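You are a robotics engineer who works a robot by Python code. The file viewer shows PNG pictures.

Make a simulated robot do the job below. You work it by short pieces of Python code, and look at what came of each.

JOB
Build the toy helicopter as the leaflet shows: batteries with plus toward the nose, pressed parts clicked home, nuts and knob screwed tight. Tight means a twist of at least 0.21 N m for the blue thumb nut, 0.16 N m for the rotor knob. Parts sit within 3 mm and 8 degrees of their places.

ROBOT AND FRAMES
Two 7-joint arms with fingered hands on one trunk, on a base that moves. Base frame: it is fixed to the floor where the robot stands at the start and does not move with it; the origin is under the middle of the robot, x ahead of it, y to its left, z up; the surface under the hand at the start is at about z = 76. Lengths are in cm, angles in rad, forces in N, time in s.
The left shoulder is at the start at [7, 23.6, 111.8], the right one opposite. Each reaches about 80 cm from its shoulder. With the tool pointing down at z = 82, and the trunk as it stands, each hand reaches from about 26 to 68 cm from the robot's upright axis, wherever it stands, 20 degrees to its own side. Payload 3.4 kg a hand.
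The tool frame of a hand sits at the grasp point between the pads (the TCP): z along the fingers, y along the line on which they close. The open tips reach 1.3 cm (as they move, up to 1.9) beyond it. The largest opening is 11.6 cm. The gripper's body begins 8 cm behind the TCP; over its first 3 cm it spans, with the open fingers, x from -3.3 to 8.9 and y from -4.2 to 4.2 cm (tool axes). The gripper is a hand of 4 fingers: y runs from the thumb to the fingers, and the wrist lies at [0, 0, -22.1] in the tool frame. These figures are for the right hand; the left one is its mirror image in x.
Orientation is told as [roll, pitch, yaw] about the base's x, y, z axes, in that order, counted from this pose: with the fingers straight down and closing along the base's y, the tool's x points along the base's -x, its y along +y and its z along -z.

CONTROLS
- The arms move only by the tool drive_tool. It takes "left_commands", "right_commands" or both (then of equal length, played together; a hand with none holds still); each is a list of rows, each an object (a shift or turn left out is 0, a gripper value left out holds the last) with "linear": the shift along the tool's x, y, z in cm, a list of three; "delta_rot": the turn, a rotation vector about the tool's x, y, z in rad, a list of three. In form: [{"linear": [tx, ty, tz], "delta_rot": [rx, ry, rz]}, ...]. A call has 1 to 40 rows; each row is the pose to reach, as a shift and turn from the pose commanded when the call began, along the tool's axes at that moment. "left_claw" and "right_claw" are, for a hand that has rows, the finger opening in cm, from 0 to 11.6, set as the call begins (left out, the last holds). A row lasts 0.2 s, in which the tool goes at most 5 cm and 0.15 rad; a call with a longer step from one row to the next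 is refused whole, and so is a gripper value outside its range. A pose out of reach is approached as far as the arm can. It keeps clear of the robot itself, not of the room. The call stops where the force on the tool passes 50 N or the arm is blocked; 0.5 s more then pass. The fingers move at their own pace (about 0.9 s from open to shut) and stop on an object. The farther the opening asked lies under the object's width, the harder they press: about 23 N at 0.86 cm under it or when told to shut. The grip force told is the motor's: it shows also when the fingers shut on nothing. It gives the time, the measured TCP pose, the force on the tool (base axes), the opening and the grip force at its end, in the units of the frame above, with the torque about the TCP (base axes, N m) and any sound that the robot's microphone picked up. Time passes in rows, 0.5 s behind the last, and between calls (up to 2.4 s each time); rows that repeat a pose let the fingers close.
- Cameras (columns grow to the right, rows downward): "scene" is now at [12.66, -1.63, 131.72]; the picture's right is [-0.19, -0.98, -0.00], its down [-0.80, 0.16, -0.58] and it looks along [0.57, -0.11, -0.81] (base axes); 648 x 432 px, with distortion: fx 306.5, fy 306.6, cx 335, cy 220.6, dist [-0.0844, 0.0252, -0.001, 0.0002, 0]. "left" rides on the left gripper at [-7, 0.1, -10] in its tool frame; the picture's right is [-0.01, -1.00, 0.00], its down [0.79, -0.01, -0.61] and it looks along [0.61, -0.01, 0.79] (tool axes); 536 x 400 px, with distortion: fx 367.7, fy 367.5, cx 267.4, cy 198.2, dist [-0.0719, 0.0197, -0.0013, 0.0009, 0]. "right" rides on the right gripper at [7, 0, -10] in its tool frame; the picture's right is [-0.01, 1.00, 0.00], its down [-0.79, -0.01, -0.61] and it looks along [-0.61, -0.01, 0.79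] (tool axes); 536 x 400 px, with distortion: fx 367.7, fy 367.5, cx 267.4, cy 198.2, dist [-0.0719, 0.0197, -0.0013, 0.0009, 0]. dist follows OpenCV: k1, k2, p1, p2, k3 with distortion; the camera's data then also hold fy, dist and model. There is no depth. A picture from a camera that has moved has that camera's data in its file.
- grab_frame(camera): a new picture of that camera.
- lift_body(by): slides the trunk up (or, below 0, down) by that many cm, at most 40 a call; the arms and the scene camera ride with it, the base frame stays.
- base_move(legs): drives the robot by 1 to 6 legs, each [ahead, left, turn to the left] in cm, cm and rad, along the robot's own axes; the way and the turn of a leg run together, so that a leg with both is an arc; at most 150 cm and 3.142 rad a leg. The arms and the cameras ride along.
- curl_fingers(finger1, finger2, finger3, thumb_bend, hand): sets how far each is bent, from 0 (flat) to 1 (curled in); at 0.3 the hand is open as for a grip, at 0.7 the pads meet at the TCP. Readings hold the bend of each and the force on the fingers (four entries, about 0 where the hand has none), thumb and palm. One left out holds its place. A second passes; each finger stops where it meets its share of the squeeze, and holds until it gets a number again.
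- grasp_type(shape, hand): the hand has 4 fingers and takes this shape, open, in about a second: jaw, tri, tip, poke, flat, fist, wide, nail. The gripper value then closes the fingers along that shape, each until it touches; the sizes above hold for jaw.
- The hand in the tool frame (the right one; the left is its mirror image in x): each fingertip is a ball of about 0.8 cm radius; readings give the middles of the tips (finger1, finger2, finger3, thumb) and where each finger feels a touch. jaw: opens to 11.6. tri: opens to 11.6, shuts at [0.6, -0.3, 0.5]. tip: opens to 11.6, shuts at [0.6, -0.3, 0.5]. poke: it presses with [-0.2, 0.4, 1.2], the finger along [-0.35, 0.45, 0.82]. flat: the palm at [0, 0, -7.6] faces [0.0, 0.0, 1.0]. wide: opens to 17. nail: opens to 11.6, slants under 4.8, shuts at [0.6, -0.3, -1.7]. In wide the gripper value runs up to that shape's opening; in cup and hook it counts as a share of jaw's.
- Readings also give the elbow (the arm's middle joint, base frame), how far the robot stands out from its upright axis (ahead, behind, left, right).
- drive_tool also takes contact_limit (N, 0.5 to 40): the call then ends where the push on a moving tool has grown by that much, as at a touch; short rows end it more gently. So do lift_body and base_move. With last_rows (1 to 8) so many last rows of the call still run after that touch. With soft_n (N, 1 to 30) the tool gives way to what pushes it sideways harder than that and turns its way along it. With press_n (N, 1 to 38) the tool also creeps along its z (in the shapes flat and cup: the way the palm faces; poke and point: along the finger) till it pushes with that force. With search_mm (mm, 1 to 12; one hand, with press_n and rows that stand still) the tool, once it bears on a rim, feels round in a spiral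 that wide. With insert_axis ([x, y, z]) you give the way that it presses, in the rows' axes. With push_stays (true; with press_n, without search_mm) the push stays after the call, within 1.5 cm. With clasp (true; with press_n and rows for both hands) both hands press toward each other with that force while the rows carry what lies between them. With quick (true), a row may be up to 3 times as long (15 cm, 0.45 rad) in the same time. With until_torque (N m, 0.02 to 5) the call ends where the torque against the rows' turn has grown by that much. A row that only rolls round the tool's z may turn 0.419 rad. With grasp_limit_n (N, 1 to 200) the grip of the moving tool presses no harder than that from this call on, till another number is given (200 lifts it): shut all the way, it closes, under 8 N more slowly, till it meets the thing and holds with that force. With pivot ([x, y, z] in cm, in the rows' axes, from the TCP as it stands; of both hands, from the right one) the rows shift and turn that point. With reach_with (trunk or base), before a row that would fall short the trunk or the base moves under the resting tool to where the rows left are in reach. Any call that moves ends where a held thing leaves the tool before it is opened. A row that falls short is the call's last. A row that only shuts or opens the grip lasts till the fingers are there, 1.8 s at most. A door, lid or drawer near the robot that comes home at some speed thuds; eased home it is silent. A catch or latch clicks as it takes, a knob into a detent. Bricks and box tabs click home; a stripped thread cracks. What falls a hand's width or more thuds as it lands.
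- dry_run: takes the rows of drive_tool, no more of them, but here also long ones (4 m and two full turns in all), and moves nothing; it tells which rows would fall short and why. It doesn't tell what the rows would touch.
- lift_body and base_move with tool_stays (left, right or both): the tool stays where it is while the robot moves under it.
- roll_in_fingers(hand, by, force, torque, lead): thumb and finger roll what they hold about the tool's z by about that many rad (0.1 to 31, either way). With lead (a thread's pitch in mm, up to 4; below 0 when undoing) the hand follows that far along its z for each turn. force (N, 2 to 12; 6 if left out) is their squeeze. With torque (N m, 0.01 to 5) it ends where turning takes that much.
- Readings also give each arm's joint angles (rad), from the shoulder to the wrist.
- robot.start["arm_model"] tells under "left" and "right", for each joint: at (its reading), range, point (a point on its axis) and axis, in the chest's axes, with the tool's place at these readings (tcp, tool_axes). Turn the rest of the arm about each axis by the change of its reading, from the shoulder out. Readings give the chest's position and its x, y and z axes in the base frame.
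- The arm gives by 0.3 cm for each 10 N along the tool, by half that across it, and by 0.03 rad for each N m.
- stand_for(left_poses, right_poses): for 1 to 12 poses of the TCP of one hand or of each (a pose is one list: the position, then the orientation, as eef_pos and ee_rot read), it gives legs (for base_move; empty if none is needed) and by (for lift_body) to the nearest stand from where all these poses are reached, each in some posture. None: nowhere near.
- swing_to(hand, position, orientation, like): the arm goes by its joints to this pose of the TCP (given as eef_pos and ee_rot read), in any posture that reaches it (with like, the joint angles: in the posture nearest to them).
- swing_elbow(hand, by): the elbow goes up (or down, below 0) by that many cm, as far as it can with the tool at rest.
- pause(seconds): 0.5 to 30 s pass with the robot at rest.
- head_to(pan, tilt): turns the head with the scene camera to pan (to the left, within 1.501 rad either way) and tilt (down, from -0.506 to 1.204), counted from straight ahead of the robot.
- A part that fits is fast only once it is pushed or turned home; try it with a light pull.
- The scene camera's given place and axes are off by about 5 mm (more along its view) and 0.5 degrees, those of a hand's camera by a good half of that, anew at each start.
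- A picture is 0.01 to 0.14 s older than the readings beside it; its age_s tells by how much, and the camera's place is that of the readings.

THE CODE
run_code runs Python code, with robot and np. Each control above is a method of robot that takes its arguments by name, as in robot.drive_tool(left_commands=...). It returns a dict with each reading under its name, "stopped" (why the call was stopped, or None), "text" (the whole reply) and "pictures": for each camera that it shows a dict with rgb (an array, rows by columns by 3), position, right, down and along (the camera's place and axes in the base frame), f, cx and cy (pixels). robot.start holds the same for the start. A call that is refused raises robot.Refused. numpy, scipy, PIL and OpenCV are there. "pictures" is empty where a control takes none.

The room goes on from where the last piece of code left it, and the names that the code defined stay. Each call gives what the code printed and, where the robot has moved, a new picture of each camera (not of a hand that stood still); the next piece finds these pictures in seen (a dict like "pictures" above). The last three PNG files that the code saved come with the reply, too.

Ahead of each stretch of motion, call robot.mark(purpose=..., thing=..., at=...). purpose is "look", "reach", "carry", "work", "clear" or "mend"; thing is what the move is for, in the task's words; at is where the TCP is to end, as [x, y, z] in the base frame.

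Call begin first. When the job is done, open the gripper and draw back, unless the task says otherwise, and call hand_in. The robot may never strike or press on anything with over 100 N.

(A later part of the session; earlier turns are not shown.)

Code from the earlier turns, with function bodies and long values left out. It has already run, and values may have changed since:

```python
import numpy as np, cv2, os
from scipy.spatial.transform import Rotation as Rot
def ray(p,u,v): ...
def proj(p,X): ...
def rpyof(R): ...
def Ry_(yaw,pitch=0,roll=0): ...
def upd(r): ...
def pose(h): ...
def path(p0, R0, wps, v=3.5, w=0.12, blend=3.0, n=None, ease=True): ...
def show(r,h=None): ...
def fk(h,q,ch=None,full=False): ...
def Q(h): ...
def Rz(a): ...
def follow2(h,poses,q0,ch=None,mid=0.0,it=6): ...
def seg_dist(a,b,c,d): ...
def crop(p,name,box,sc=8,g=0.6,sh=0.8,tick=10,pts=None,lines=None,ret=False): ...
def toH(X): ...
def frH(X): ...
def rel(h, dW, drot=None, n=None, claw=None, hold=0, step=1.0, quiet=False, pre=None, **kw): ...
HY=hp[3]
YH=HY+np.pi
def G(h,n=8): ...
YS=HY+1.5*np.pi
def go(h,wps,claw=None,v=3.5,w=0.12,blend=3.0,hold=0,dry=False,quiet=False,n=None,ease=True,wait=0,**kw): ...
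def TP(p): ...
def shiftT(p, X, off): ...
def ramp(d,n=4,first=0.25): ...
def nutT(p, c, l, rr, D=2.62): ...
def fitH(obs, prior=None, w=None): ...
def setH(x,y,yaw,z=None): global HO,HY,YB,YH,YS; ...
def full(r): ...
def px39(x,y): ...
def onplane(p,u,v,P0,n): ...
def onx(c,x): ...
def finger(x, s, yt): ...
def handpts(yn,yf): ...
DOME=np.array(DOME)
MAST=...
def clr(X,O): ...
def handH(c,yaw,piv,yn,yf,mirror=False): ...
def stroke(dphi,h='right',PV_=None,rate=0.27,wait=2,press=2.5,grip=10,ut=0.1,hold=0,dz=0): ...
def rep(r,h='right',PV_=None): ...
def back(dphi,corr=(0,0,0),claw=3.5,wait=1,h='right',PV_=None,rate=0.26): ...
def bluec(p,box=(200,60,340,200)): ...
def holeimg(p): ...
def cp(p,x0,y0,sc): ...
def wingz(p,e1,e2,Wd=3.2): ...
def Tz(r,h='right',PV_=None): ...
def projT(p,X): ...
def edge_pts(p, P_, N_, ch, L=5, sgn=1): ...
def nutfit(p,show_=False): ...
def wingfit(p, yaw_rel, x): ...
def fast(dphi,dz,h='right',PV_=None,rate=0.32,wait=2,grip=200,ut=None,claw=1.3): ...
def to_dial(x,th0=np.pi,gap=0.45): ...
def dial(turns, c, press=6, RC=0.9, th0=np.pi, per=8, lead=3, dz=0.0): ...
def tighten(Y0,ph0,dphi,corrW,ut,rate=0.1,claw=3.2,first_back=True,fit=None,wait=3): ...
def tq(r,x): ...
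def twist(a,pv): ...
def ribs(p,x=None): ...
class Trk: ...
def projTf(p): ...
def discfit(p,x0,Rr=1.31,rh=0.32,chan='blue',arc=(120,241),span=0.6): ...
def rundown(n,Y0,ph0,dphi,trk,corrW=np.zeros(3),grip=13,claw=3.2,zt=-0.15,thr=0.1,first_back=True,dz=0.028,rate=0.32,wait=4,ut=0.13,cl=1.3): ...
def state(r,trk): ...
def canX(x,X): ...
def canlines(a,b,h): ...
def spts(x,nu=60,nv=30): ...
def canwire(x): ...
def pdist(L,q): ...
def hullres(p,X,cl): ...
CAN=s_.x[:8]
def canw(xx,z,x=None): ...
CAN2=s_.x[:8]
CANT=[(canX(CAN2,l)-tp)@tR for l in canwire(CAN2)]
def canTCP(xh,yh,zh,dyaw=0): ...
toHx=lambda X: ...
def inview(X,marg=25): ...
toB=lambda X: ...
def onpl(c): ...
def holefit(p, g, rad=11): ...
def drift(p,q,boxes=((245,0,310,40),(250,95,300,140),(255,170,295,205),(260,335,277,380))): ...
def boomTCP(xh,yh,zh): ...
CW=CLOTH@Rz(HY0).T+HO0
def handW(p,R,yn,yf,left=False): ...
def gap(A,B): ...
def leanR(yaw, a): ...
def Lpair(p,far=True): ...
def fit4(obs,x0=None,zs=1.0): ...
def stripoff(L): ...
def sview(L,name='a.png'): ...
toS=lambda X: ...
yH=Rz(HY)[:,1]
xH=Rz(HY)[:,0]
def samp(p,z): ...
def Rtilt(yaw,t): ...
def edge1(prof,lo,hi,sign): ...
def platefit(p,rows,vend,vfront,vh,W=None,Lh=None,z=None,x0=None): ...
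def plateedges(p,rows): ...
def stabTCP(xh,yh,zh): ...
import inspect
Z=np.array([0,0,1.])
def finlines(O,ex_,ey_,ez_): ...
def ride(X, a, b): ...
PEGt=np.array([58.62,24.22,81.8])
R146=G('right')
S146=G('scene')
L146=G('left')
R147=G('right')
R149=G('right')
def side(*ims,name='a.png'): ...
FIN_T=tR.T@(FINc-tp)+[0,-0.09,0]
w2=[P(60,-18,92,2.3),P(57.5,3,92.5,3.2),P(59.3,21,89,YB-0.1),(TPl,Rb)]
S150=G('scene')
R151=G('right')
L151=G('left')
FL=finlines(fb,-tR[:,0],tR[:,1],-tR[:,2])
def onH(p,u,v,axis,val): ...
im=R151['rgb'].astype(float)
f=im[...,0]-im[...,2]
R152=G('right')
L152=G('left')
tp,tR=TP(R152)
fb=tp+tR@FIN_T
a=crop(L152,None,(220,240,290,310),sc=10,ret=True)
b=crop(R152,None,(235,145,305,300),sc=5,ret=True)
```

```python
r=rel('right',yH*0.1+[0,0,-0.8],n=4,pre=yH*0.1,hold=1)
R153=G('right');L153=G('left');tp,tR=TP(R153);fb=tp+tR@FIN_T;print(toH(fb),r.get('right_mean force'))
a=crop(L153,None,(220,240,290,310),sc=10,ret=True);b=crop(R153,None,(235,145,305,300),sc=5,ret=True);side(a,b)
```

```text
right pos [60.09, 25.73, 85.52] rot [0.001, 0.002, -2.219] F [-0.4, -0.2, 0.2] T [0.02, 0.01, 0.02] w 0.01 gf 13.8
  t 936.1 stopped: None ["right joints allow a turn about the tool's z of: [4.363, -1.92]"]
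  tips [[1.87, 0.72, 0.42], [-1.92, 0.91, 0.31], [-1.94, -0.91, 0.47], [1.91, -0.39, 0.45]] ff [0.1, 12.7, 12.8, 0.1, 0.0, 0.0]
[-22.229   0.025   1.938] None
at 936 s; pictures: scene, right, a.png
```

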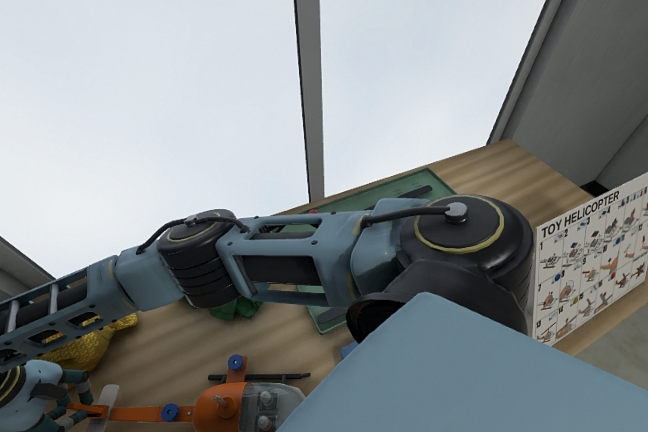

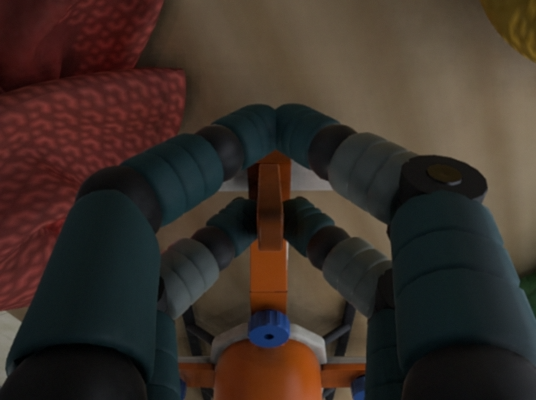

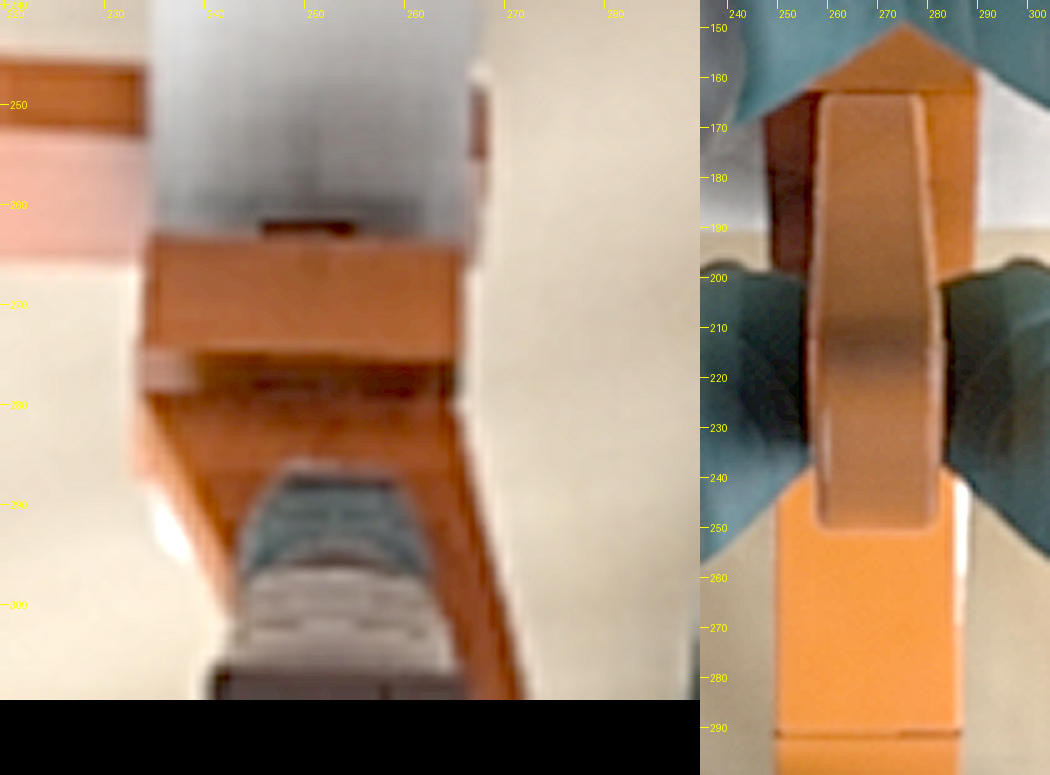

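```python
print(DOME.shape,MAST.shape,DOME[:2],MAST[:2])
D=DOME if abs(DOME[:,2].mean())<20 else toH(DOME);M=MAST if abs(MAST[:,2].mean())<20 else toH(MAST)
for x in np.arange(0,13,1.):
    m=(abs(D[:,0]-x)<0.3)&(abs(D[:,1])<0.5)
    if m.any():print(x,D[m,2].max().round(2),end='; ')
print()
Lh=globals()['L146']
Dw,Mw=frH(D[:,:3]),frH(M[:,:3])
LN=np.array([-1.9,0,0.45])
def armpts(h,q,ch=None):
    pts=fk(h,q,ch,True)[2];p=fk(h,q,ch)[0];return [pts[1],pts[3],pts[5],p]
def armgap(ql,qr,ch=None):
    a=armpts('left',ql,ch);b=armpts('right',qr,ch)
    return min(seg_dist(a[i],a[i+1],b[j],b[j+1]) for i in range(3) for j in range(3))
for xc in (6.0,6.5,7.0):
  for lean in (0.3,0.45):
    R=Rot.from_rotvec(lean*xH).as_matrix()@Ry_(YS)
    m=(abs(D[:,0]-xc)<0.3)&(abs(D[:,1])<0.5);c=frH([xc,0,D[m,2].max()+0.75]);p=c-R@LN
    wl=[(frH([0,-14,15]),Rot.from_rotvec(lean*0.7*xH).as_matrix()@Ry_(YS)),(p+xH*0.7-yH*2+Z*3,R),(p+Z*1.0,R),(p,R)]
    ps=path(*pose('left'),wl,3.5);o=follow2('left',ps,Q('left'))
    print(xc,lean,'wristH',toH(p-22.1*R[:,2]).round(1),'mast',round(min(clr(handW(a,b,0.8,0.8,True),Mw) for a,b in ps),2),'err',round(max(x[1] for x in o),2),'marg',round(min(x[2] for x in o),2),'armgap',round(min(armgap(x[0],Q('right')) for x in o),1),o[-1][0].round(2),'cloth',round(min(clr(handW(a,b,0.8,0.8,True),CW) for a,b in ps),1))
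crop(S150,'a.png',(170,350,330,432),sc=7,pts=frH([[6.5,0,7.3],[1.6,0,13.95],[1.6,0,8.4]]))
```

```text
(1540, 3) (168, 3) [[-1.    4.68  0.  ]
 [-1.   -4.68  0.  ]] [[3.2   0.    7.4  ]
 [2.946 0.865 7.4  ]]
0.0 7.2; 1.0 7.2; 2.0 7.2; 3.0 7.2; 
Traceback (most recent call last):
  File "code308", line 18, in <module>
    m=(abs(D[:,0]-xc)<0.3)&(abs(D[:,1])<0.5);c=frH([xc,0,D[m,2].max()+0.75]);p=c-R@LN
                                                         ~~~~~~~~~~^^
ValueError: zero-size array to reduction operation maximum which has no identity
at 936 s; pictures: none, as the robot has not moved
```

```python
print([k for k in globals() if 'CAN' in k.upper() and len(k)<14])
def canopy(x0=3.6,L=9.4,W=4.6,Hh=7.3,n=2.0):
    Ls=[]
    for x in np.r_[np.linspace(0,0.9,10),0.96,0.99]:
        s=(1-x**n)**(1/n);t=np.linspace(0,np.pi,25)
        Ls.append(np.c_[np.full(25,x0+L*x),W*s*np.cos(t),Hh*s*np.sin(t)])
    return Ls
cand=[]
for k,p in list(globals().items()):
    if isinstance(p,dict) and 'rgb' in p and k[0] in 'RL' and k[1:].isdigit() and int(k[1:])>=112:
        c=frH([7,0,5]);d=c-p['position']
        if d@p['along']>0:
            u,v=proj(p,c)
            if 40<u<500 and 30<v<370:cand.append((k,int(u),int(v),toH(p['position']).round(0)))
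for c in cand:print(c)
crop(L146,'a.png',(60,60,300,330),sc=4,lines=[frH(l) for l in canopy()])
crop(S150,'b.png',(170,350,330,432),sc=7,lines=[frH(l) for l in canopy()],pts=frH([[6.5,0,7.3],[1.6,0,13.95],[1.6,0,8.4]]))
```

```text
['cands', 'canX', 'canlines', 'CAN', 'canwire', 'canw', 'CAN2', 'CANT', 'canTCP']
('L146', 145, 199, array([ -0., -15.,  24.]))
at 936 s; pictures: a.png, b.png
```

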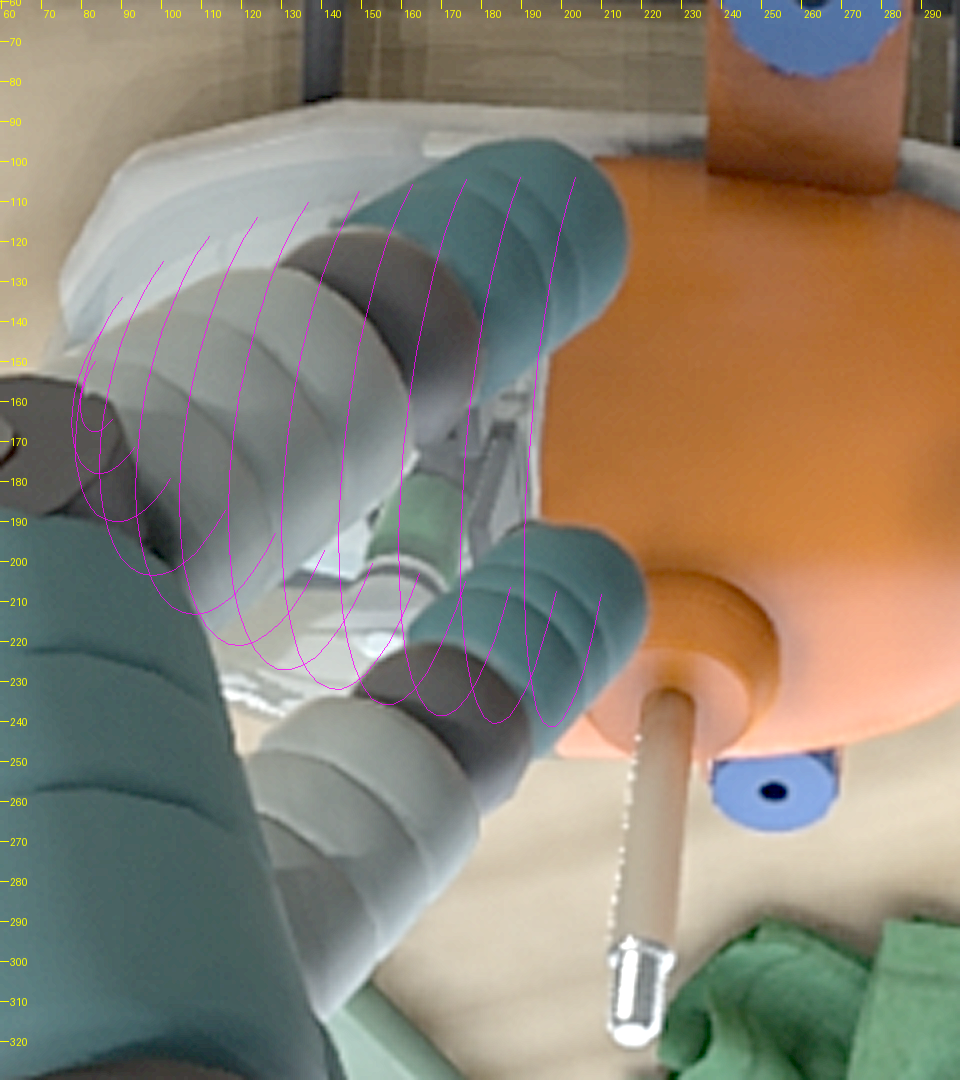

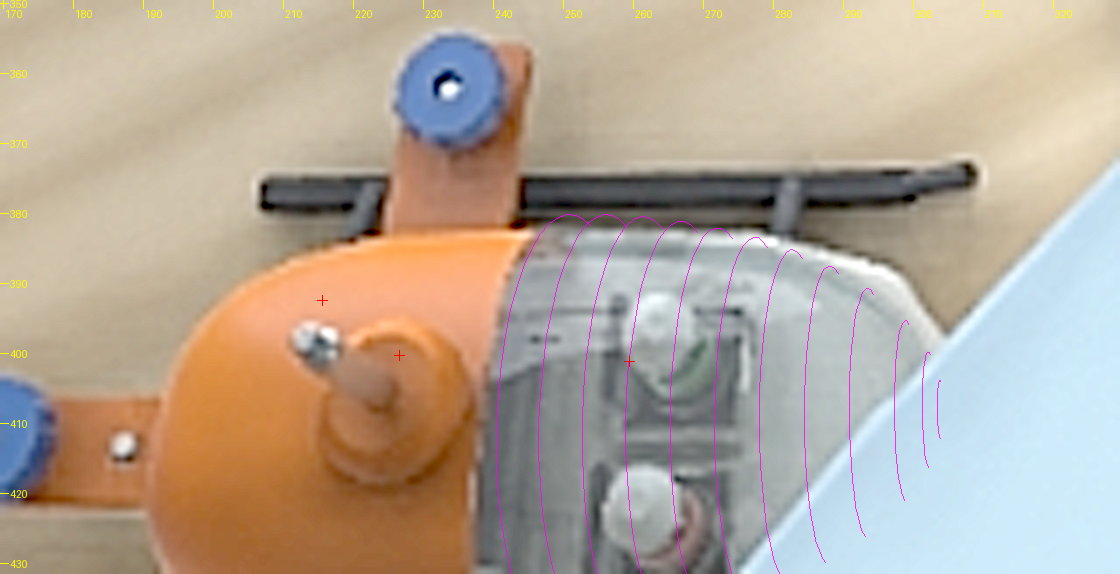

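```python
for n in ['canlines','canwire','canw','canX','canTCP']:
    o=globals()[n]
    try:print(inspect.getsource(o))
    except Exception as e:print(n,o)
print(CAN,CAN2,CANT)
```

```text
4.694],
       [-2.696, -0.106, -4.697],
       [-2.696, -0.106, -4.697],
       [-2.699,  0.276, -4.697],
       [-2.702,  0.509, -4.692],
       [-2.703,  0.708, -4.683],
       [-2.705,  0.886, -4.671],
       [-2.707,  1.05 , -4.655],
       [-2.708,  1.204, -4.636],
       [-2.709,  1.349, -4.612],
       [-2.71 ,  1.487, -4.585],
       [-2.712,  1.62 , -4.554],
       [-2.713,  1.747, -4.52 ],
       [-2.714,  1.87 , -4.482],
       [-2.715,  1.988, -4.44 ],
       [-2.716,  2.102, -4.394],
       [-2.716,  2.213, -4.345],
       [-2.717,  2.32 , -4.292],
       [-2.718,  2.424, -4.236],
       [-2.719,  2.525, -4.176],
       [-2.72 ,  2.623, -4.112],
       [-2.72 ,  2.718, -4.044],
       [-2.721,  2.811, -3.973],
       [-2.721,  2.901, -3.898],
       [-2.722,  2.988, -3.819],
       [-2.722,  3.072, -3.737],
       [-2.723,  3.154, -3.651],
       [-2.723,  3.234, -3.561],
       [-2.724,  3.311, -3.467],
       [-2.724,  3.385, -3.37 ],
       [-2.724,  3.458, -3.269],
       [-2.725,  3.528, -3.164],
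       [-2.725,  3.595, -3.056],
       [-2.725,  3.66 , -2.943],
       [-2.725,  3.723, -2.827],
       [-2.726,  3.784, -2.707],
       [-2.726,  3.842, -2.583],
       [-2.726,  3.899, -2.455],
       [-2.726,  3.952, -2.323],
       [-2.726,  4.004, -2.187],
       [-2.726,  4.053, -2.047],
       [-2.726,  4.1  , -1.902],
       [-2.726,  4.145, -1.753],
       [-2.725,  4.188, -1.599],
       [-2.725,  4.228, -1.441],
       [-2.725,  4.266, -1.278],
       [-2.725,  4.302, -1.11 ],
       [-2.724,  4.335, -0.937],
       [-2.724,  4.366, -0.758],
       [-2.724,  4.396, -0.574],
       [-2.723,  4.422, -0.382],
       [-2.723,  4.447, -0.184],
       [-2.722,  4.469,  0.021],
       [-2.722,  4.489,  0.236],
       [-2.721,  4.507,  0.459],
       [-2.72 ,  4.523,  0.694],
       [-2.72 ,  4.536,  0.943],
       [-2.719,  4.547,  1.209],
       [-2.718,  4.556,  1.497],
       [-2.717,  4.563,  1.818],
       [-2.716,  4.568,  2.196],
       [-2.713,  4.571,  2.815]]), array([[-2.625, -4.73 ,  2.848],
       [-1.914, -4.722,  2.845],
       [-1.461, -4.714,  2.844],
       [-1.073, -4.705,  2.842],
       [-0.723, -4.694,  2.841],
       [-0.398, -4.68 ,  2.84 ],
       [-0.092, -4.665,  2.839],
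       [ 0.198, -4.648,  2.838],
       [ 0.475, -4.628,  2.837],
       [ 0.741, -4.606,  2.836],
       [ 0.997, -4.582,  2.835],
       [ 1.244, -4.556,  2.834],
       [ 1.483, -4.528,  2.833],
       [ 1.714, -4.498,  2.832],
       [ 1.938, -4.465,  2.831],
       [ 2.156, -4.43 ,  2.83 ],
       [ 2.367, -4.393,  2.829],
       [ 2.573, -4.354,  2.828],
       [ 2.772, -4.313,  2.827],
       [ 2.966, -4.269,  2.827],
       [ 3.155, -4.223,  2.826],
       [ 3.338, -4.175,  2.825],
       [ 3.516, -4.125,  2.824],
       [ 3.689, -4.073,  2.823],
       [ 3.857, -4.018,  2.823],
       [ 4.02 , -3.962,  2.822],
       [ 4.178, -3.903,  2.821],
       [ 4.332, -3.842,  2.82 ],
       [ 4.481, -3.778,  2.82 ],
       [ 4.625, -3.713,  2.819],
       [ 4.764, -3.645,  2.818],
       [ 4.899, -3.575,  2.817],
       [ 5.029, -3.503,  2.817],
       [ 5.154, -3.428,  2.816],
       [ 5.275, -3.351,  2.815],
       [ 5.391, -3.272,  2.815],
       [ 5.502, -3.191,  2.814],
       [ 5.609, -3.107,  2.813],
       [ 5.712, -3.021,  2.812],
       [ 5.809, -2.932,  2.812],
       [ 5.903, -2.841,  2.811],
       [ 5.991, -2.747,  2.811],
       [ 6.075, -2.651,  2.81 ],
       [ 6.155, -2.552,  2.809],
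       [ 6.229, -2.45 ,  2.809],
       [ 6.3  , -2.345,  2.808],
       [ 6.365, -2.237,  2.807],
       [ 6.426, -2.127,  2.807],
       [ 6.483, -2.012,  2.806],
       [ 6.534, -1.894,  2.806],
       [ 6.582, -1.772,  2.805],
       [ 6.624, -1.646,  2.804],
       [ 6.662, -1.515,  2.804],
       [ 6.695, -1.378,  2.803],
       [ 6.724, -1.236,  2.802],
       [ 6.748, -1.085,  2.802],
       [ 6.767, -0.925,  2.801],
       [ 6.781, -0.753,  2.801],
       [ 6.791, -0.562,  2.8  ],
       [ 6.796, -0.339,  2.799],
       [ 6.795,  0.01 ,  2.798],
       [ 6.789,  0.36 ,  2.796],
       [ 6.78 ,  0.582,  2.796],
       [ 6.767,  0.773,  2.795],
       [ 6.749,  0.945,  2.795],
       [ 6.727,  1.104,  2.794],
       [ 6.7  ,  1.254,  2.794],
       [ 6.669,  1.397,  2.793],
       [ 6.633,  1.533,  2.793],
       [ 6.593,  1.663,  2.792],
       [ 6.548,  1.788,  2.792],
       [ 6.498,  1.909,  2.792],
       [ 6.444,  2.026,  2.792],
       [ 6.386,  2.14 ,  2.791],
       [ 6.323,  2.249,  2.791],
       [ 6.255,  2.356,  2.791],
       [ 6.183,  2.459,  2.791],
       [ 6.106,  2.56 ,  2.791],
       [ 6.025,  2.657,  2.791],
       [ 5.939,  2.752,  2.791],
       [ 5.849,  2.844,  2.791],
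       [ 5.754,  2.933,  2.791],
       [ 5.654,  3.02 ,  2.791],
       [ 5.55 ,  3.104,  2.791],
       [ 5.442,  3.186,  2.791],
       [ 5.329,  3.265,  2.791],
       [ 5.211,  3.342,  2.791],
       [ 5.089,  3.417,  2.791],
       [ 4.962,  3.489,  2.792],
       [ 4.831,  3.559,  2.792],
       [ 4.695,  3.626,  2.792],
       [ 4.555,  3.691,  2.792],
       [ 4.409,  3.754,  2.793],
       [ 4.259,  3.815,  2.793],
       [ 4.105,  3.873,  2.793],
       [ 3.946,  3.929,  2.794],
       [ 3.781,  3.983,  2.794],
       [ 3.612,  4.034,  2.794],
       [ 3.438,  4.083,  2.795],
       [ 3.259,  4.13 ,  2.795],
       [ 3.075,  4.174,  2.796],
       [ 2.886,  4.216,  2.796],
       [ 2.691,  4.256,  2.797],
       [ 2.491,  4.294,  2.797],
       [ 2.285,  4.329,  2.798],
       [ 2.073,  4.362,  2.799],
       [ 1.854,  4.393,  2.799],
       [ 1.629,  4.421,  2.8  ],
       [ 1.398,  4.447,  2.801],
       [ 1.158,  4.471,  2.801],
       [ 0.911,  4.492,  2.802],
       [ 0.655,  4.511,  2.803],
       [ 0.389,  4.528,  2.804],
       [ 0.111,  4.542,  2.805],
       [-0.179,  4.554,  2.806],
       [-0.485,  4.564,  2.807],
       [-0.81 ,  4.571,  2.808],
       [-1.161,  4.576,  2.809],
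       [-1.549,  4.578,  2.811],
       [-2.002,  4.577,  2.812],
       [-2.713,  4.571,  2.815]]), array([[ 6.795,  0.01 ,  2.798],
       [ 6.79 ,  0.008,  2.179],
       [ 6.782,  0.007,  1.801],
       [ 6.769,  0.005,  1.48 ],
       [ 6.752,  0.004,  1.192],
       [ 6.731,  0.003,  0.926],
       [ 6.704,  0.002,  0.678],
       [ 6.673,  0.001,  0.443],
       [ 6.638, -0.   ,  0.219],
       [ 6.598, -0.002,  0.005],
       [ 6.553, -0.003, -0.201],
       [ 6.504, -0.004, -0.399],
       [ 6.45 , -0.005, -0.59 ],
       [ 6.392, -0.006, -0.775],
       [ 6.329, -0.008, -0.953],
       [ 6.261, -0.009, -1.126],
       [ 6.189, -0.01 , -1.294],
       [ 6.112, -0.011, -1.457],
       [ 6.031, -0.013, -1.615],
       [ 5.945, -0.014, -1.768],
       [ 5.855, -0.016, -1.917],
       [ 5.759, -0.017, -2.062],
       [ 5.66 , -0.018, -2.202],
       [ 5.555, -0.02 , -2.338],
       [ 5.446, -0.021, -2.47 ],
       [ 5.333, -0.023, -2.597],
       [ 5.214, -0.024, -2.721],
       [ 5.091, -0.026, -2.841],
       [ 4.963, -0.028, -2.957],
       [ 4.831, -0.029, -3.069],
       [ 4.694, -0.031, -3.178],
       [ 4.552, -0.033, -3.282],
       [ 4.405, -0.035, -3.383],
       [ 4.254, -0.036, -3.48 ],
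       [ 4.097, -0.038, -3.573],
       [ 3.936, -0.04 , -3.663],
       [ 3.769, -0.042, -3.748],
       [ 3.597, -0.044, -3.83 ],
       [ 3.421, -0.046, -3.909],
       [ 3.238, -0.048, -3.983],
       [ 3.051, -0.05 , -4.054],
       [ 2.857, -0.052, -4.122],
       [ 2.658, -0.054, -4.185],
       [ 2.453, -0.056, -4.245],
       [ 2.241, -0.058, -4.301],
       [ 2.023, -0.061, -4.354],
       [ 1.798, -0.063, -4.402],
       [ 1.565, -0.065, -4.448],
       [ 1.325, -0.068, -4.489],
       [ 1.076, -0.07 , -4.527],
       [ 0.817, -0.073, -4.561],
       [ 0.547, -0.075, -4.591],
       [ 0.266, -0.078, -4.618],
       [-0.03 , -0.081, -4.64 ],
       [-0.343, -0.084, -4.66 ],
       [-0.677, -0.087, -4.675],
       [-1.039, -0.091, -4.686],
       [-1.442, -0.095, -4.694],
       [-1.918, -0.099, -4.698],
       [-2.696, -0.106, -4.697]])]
at 936 s; pictures: none, as the robot has not moved
```

```python
CANO=np.vstack(canopy(3.6,9.5,4.65,7.5,2.6))
def canz(x,y=0,n=2.6):return 7.5*(1-((x-3.6)/9.5)**n-abs(y/4.65)**n)**(1/n)
for xc in (6.5,7.0,7.5):
  for lean in (0.3,0.42):
    R=Rot.from_rotvec(lean*xH).as_matrix()@Ry_(YS)
    c=frH([xc,0,canz(xc-0.6)+0.75]);p=c-R@LN
    wl=[(frH([0,-15,16]),Rot.from_rotvec(lean*0.7*xH).as_matrix()@Ry_(YS)),(p+xH*0.8-yH*4+Z*3.5,R),(p+Z*1.0,R),(p,R)]
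    ps=path(*pose('left'),wl,3.5);o=follow2('left',ps,Q('left'))
    print(xc,lean,'wristH',toH(p-22.1*R[:,2]).round(1),'mast',round(min(clr(handW(a,b,0.8,0.8,True),Mw) for a,b in ps),2),'err',round(max(x[1] for x in o),2),'marg',round(min(x[2] for x in o),2),'armgap',round(min(armgap(x[0],Q('right')) for x in o),1),o[-1][0].round(2),'cloth',round(min(clr(handW(a,b,0.8,0.8,True),CW) for a,b in ps),1))
d=go('left',wl,dry=True)
```

```text
6.5 0.3 wristH [ 6.5 -4.8 30.3] mast 0.41 err 7.58 marg 0.02 armgap 14.7 [ 1.33  0.05 -1.78  2.09 -2.16  1.36  2.67] cloth 4.2
6.5 0.42 wristH [ 6.5 -7.5 29.5] mast 0.75 err 11.04 marg 0.02 armgap 17.0 [ 1.28  0.11 -1.8   2.18 -2.34  1.34  2.72] cloth 4.2
7.0 0.3 wristH [ 7.  -4.8 30.2] mast 0.8 err 7.65 marg 0.02 armgap 14.6 [ 1.32  0.03 -1.79  2.08 -2.16  1.37  2.68] cloth 4.2
7.0 0.42 wristH [ 7.  -7.5 29.5] mast 1.09 err 10.91 marg 0.02 armgap 16.9 [ 1.28  0.1  -1.81  2.18 -2.34  1.35  2.73] cloth 4.2
7.5 0.3 wristH [ 7.5 -4.8 30.2] mast 1.24 err 7.72 marg 0.02 armgap 14.5 [ 1.32  0.02 -1.79  2.08 -2.17  1.37  2.7 ] cloth 4.2
7.5 0.42 wristH [ 7.5 -7.5 29.4] mast 1.48 err 10.98 marg 0.02 armgap 16.9 [ 1.27  0.08 -1.81  2.17 -2.35  1.36  2.75] cloth 4.2
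15 left hand would fall short: row 4, 5, 6, 7, 8, 9, 10, 11, 12 (row 4: joint 4 at its end (1 is at the shoulder); short by 0.6 cm and 0.017 rad; another posture of the arm reaches the last pose; with reach_with the robot looks for a place from which the rows are in reach)
left fingertips at the last pose, as now bent (base frame): [[39.2, -1.9, 87.5], [41.9, -4.1, 89.0], [45.1, 0.2, 89.1], [42.4, 2.3, 87.6]]
at 936 s; pictures: scene
```

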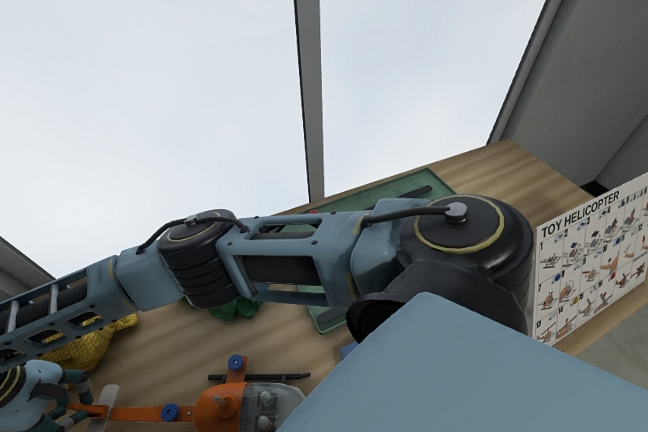

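```python
Cw=frH(CANO)
for xc in (6.3,):
  for lean in (0.28,0.35,0.42):
    R=Rot.from_rotvec(lean*xH).as_matrix()@Ry_(YH)
    c=frH([xc,0.3,canz(xc)+0.9]);p=c-R@LN
    wl=[(frH([-9,-13,14]),Ry_(2.0)),(frH([3,-8.5,13]),Rot.from_rotvec(lean*0.3*xH).as_matrix()@Ry_(1.3)),(p-yH*2.0+Z*3.0,R),(p+Z*1.0,R)]
    ps=path(*pose('left'),wl+[(p,R)],3.5,0.12,4);o=follow2('left',ps,Q('left'))
    print(xc,lean,'wristH',toH(p-22.1*R[:,2]).round(1),'mast',round(min(clr(handW(a,b,0.8,0.8,True),Mw) for a,b in ps),2),'dome',round(min(clr(handW(a,b,0.8,0.8,True),np.vstack([Dw,Cw])) for a,b in ps[:-4]),2),'err',round(max(x[1] for x in o),2),'marg',round(min(x[2] for x in o),2),'armgap',round(min(armgap(x[0],Q('right')) for x in o),1),o[-1][0].round(2),'cloth',round(min(clr(handW(a,b,0.8,0.8,True),CW) for a,b in ps),1))
lean=0.35;R=Rot.from_rotvec(lean*xH).as_matrix()@Ry_(YH);p=c-R@LN;PLc,RLc=p,R
wl=[(frH([-9,-13,14]),Ry_(2.0)),(frH([3,-8.5,13]),Rot.from_rotvec(lean*0.3*xH).as_matrix()@Ry_(1.3)),(p-yH*2.0+Z*3.0,R),(p+Z*1.0,R)]
d=go('left',wl,dry=True,blend=4)
```

```text
6.3 0.28 wristH [ 8.2 -5.9 30. ] mast 2.42 dome 5.2 err 0.0 marg 0.13 armgap 15.4 [ 1.43 -0.01 -1.86  2.12 -2.11  1.3   1.22] cloth 3.9
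6.3 0.35 wristH [ 8.2 -7.4 29.5] mast 2.5 dome 5.17 err 0.0 marg 0.12 armgap 16.9 [ 1.43  0.01 -1.89  2.17 -2.21  1.28  1.28] cloth 3.9
6.3 0.42 wristH [ 8.2 -8.9 28.9] mast 2.49 dome 4.98 err 0.0 marg 0.11 armgap 17.4 [ 1.43  0.03 -1.92  2.21 -2.32  1.26  1.33] cloth 3.9
17 every row is in reach
left fingertips at the last pose, as now bent (base frame): [[39.8, 2.5, 87.8], [37.5, -0.5, 87.8], [41.4, -3.5, 89.7], [43.7, -0.5, 89.7]]
at 936 s; pictures: scene
```

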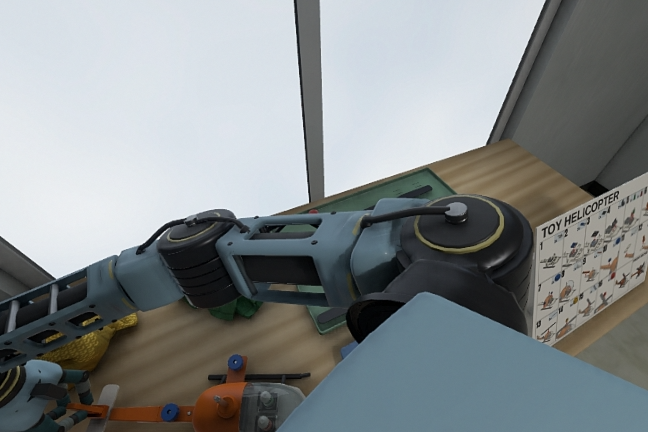

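```python
robot.mark(purpose='reach',thing='helicopter nose, to hold it down while the fin is pressed',at=[float(a) for a in PLc])
r=go('left',wl,claw=0,v=3.2,blend=4,grasp_limit_n=200)
show(r,'right');print(r['left_fingertips'])
L154=G('left');R154=G('right')
crop(L154,'a.png',(0,0,536,400),sc=2,tick=50,lines=[frH(l) for l in canopy(3.6,9.5,4.65,7.5,2.6)],pts=frH([[6.3,0,7.4],[1.6,0,13.95]]))
print(toH(Lpair(L154,False)),toH(TP(R154)[0]+TP(R154)[1]@FIN_T))
```

```text
left pos [40.44, -0.37, 89.17] rot [-0.347, 0.0, 0.919] F [0.7, 0.9, -0.6] T [0.04, 0.05, -0.01] w 0.02 gf 23.1
  t 939.9 stopped: None ["left joints allow a turn about the tool's z of: [3.316, -2.443]"]
right pos [60.13, 25.7, 85.54] rot [0.0, 0.0, -2.22] F [-0.2, 1.2, 0.7] T [0.03, -0.04, -0.03] w 0.01 gf 14.3
  t 939.9 stopped: None ["left joints allow a turn about the tool's z of: [3.316, -2.443]"]
[[-1.88, 0.61, 0.53], [1.92, 0.27, 0.36], [1.94, -0.54, 0.36], [-1.93, -0.36, 0.39]]
[6.263 0.492 9.206] [-22.227   0.065   1.955]
at 940 s; pictures: scene, left, a.png
```

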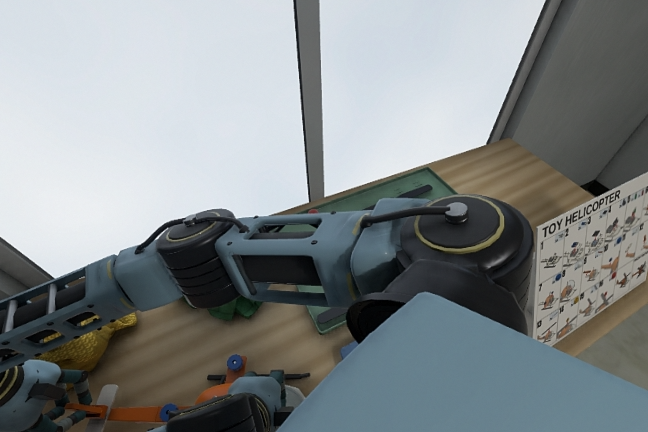

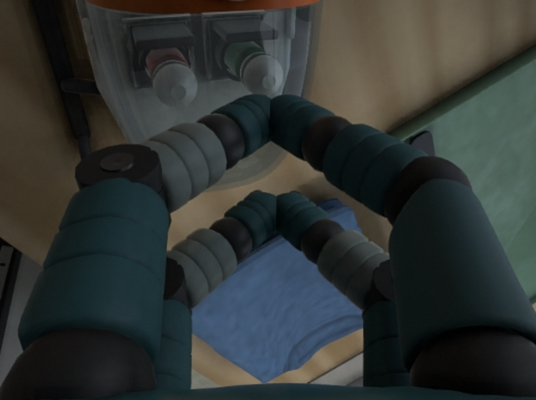

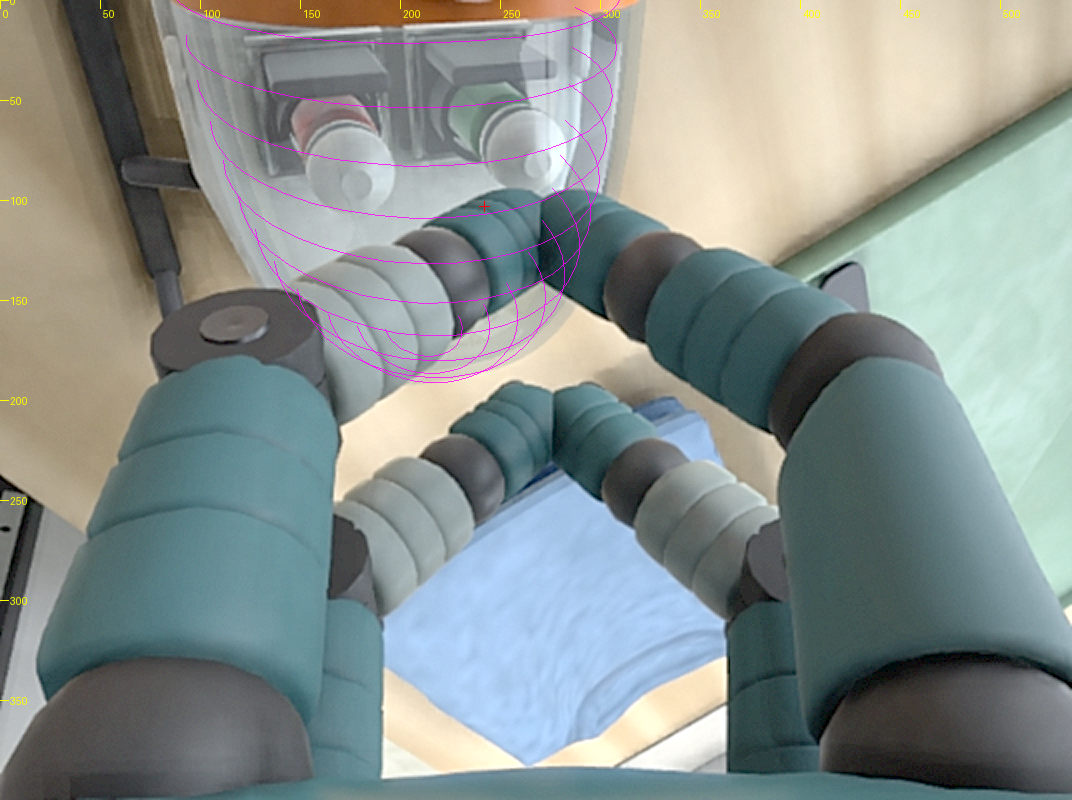

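```python
robot.mark(purpose='work',thing='hold the nose down and press the fin home',at=[float(a) for a in PLc])
r=rel('left',-yH*0.15+[0,0,-1.7],n=8,contact_limit=6);show(r,'right')
```

```text
left pos [40.41, -0.41, 88.41] rot [-0.349, -0.002, 0.921] F [-0.3, 0.5, 1.9] T [0.04, 0.0, 0.02] w 0.02 gf 23.4
  t 941.6 stopped: stopped in row 6 (left hand): the force on the tool changed by as much as was asked; the commanded pose now lies on the row's line, as far along as the tool got ["left joints allow a turn about the tool's z of: [3.142, -2.443]", "stopped in row 6 (left hand): the force on the tool changed by as much as was asked; the commanded pose now lies on the row's line, as far along as the tool got"]
  tips [[-1.9, 0.48, 0.55], [1.92, 0.27, 0.36], [1.94, -0.54, 0.36], [-1.93, -0.36, 0.39]] ff [0.1, 0.0, 0.0, 0.0, 0.1, 0.0]
right pos [60.12, 25.72, 85.53] rot [0.0, 0.0, -2.22] F [0.3, -0.2, -0.5] T [0.02, -0.01, -0.04] w 0.01 gf 13.9
  t 941.6 stopped: stopped in row 6 (left hand): the force on the tool changed by as much as was asked; the commanded pose now lies on the row's line, as far along as the tool got ["left joints allow a turn about the tool's z of: [3.142, -2.443]", "stopped in row 6 (left hand): the force on the tool changed by as much as was asked; the commanded pose now lies on the row's line, as far along as the tool got"]
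at 942 s; pictures: scene, left
```

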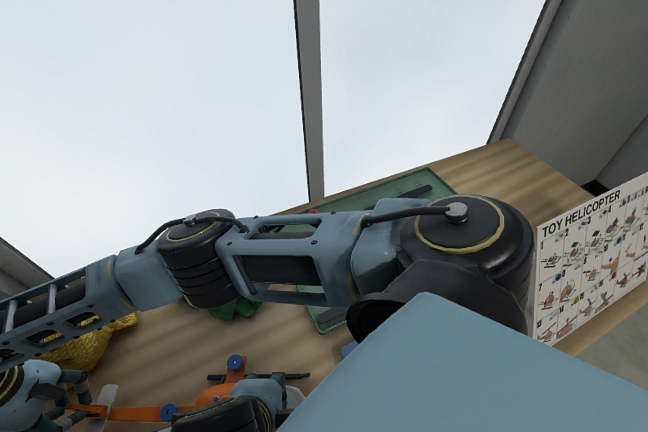

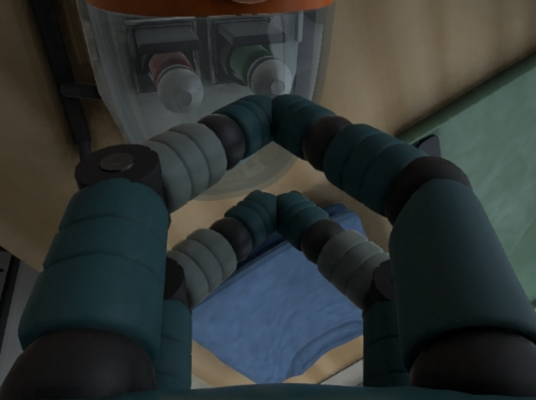

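```python
r=rel('left',[0,0,-0.5],n=3,hold=2);show(r,'right');print(r.get('left_mean force'),r.get('left_touch'))
```

```text
left pos [40.41, -0.32, 88.28] rot [-0.35, -0.003, 0.919] F [-1.9, 0.0, 10.0] T [0.23, -0.12, 0.04] w 0.02 gf 23.2
  t 942.7 stopped: None ["left joints allow a turn about the tool's z of: [2.967, -2.443]"]
  tips [[-1.9, 0.48, 0.55], [1.92, 0.27, 0.36], [1.94, -0.54, 0.36], [-1.93, -0.36, 0.39]] ff [0.1, 0.1, 0.0, 0.1, 0.0, 0.1]
right pos [60.08, 25.7, 85.55] rot [0.0, 0.002, -2.218] F [-0.6, -0.6, -0.2] T [0.02, -0.02, 0.02] w 0.01 gf 15.0
  t 942.7 stopped: None ["left joints allow a turn about the tool's z of: [2.967, -2.443]"]
[-1.83, -0.04, 10.59] None
at 943 s; pictures: scene
```

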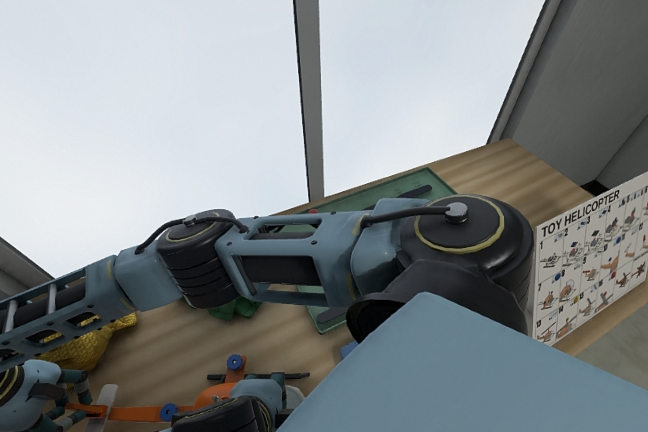

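```python
pl,Rl=pose('left');pr,Rr_=pose('right')
rl=[dict(linear=list(map(float,Rl.T@np.array([0,0,-0.12*min(1,k/2)])))) for k in range(1,12)]
rr=[dict(linear=list(map(float,Rr_.T@(-yH*0.06*min(1,k/3)+np.array([0,0,-0.75*np.clip((k-3)/6,0,1)]))))) for k in range(1,12)]
r=upd(robot.drive_tool(left_commands=rl,right_commands=rr,right_claw=0,grasp_limit_n=200));show(r);print(r.get('left_mean force'),r.get('right_mean force'),r['right_finger forces'],r.get('right_touch'))
R155=G('right');tp,tR=TP(R155);print(toH(tp+tR@FIN_T))
a=crop(R153,None,(215,135,325,345),sc=4,ret=True);b=crop(R155,None,(215,135,325,345),sc=4,ret=True);side(a,b)
```

```text
left pos [40.26, -0.22, 88.35] rot [-0.35, -0.005, 0.921] F [-3.2, 0.9, 11.8] T [0.22, -0.14, 0.06] w 0.02 gf 22.6
right pos [60.11, 25.89, 85.0] rot [-0.001, 0.0, -2.221] F [2.1, 1.1, 3.2] T [-0.06, 0.04, -0.01] w 0.01 gf 23.5
  t 945.0 stopped: None ["left joints allow a turn about the tool's z of: [2.967, -2.443]", "right joints allow a turn about the tool's z of: [4.363, -1.92]", 'heard: snap']
[-2.9, 0.37, 12.32] [1.15, 0.81, 2.8] [0.0, 22.5, 21.7, 0.1, 0.0, 0.0] [None, [-1.91, 0.46, 0.37], [-1.92, -0.3, 0.38], None]
[-22.362   0.008   1.55 ]
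at 945 s; pictures: scene, right, a.png
```

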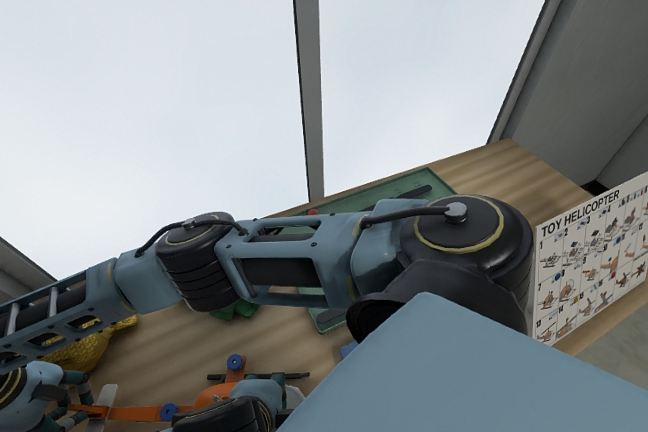

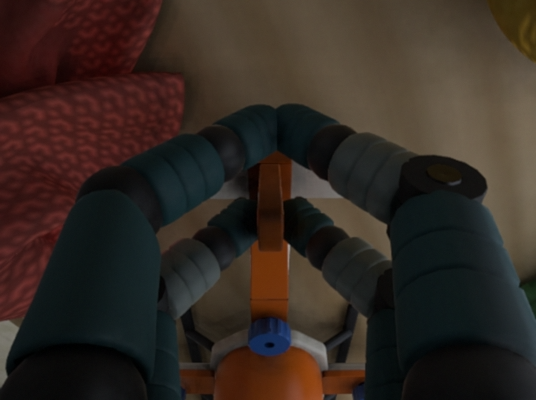

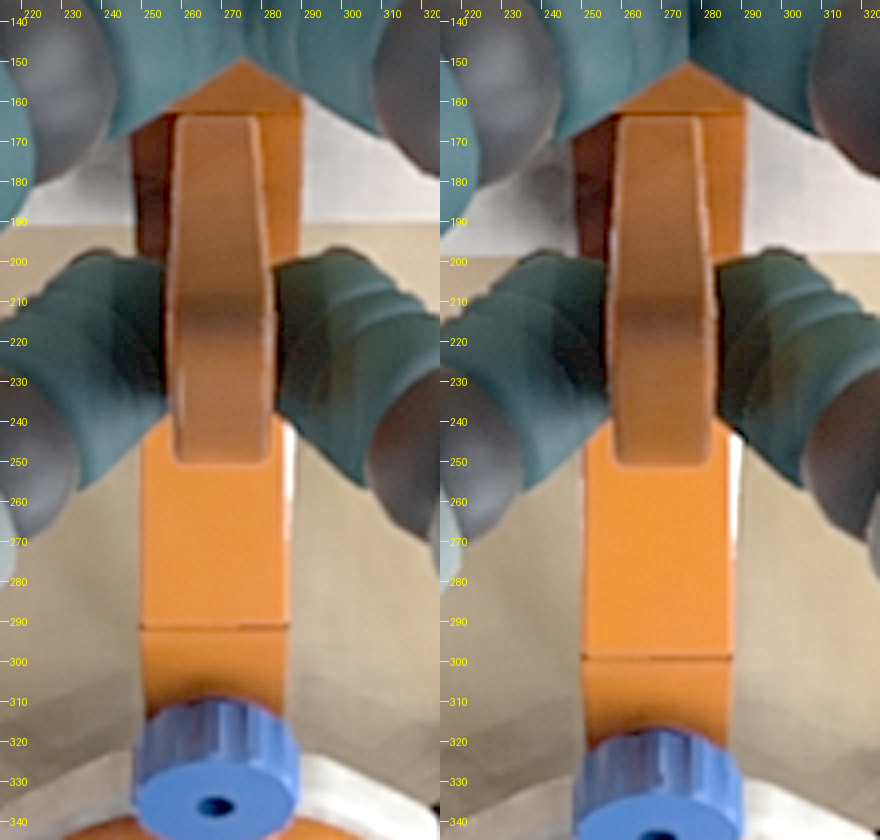

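```python
r=rel('right',[0,0,0.3],n=3,hold=2);print(r.get('right_mean force'),r.get('left_mean force'),r['left_force'])
R156=G('right');tp,tR=TP(R156);print(toH(tp+tR@FIN_T))
a=crop(R155,None,(215,135,325,345),sc=4,ret=True);b=crop(R156,None,(215,135,325,345),sc=4,ret=True);side(a,b)
```

```text
right pos [59.98, 25.68, 85.04] rot [0.0, 0.001, -2.217] F [0.3, -0.9, -4.2] T [0.04, -0.07, 0.01] w 0.01 gf 22.6
  t 946.1 stopped: None ["right joints allow a turn about the tool's z of: [4.363, -1.92]"]
  tips [[1.87, 0.72, 0.42], [-1.92, 0.91, 0.31], [-1.94, -0.91, 0.47], [1.91, -0.37, 0.28]] ff [0.1, 21.5, 20.8, 0.0, 0.1, 0.0]
[1.02, -0.07, -3.41] [-3.15, -0.13, 12.41] [-3.5, 0.4, 12.4]
[-22.252  -0.028   1.526]
at 946 s; pictures: scene, a.png
```

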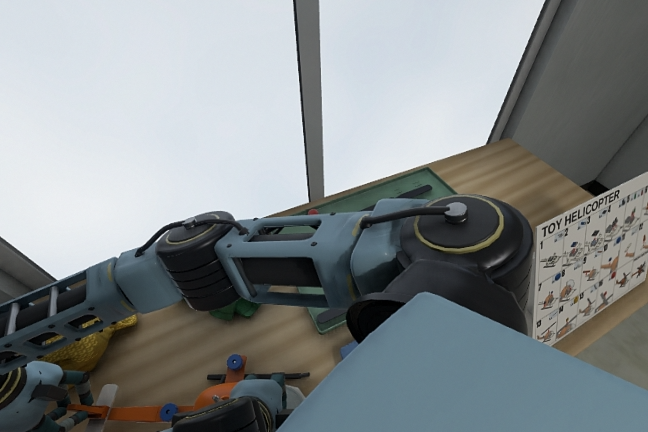

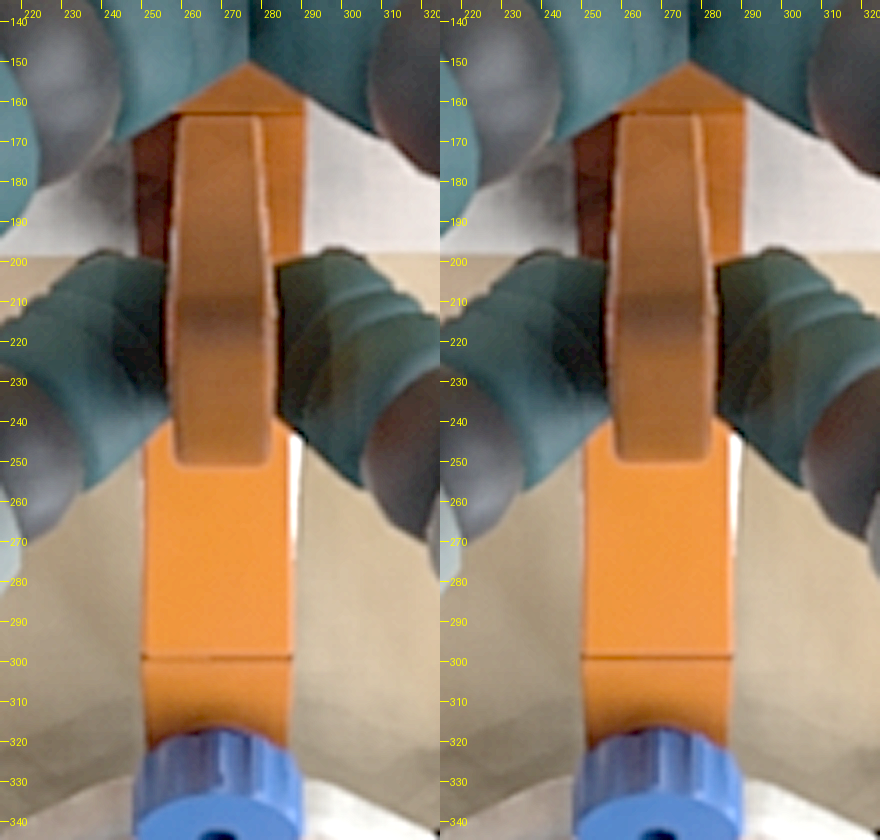

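```python
a=crop(R146,None,(305,225,380,330),sc=8,ret=True,g=0.5);b=crop(R147,None,(320,300,400,400),sc=8,ret=True,g=0.5);side(a,b)
a=crop(R149,None,(310,270,390,370),sc=8,ret=True,g=0.5);b=crop(S146,None,(235,315,310,360),sc=10,ret=True,g=0.5);side(a,b,name='b.png')
B1c=np.array([47.3,-30.3,78]);cand=[]
for k,p in list(globals().items()):
    if isinstance(p,dict) and 'rgb' in p and k[0] in 'RL' and k[1:].isdigit():
        for nm,c in (('b1',B1c),('b2',np.array([64.7,-54.5,78]))):
            d=c-p['position']
            if d@p['along']>0.75*np.linalg.norm(d):
                u,v=proj(p,c)
                if 20<u<516 and 15<v<385 and np.linalg.norm(d)<27:cand.append((nm,k,int(u),int(v),round(np.linalg.norm(d)),round(float(np.degrees(np.arctan2(-d[2],np.linalg.norm(d[:2]))))),round(float(np.arctan2(d[1],d[0])),2)))
for c in sorted(cand):print(c)
```

```text
('b1', 'R20', 23, 225, 25, 38, -2.73)
('b1', 'R81', 345, 339, 22, 31, 2.32)
('b1', 'R97', 283, 199, 23, 53, 3.02)
('b2', 'R88', 175, 218, 25, 48, -2.11)
('b2', 'R89', 154, 257, 19, 41, -2.13)
('b2', 'R90', 147, 296, 17, 36, -2.11)
('b2', 'R92', 479, 279, 20, 34, -1.85)
('b2', 'R94', 505, 303, 20, 30, -1.74)
('b2', 'R95', 510, 305, 20, 29, -1.74)
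('b2', 'R96', 483, 264, 21, 35, -1.74)
at 946 s; pictures: a.png, b.png
```

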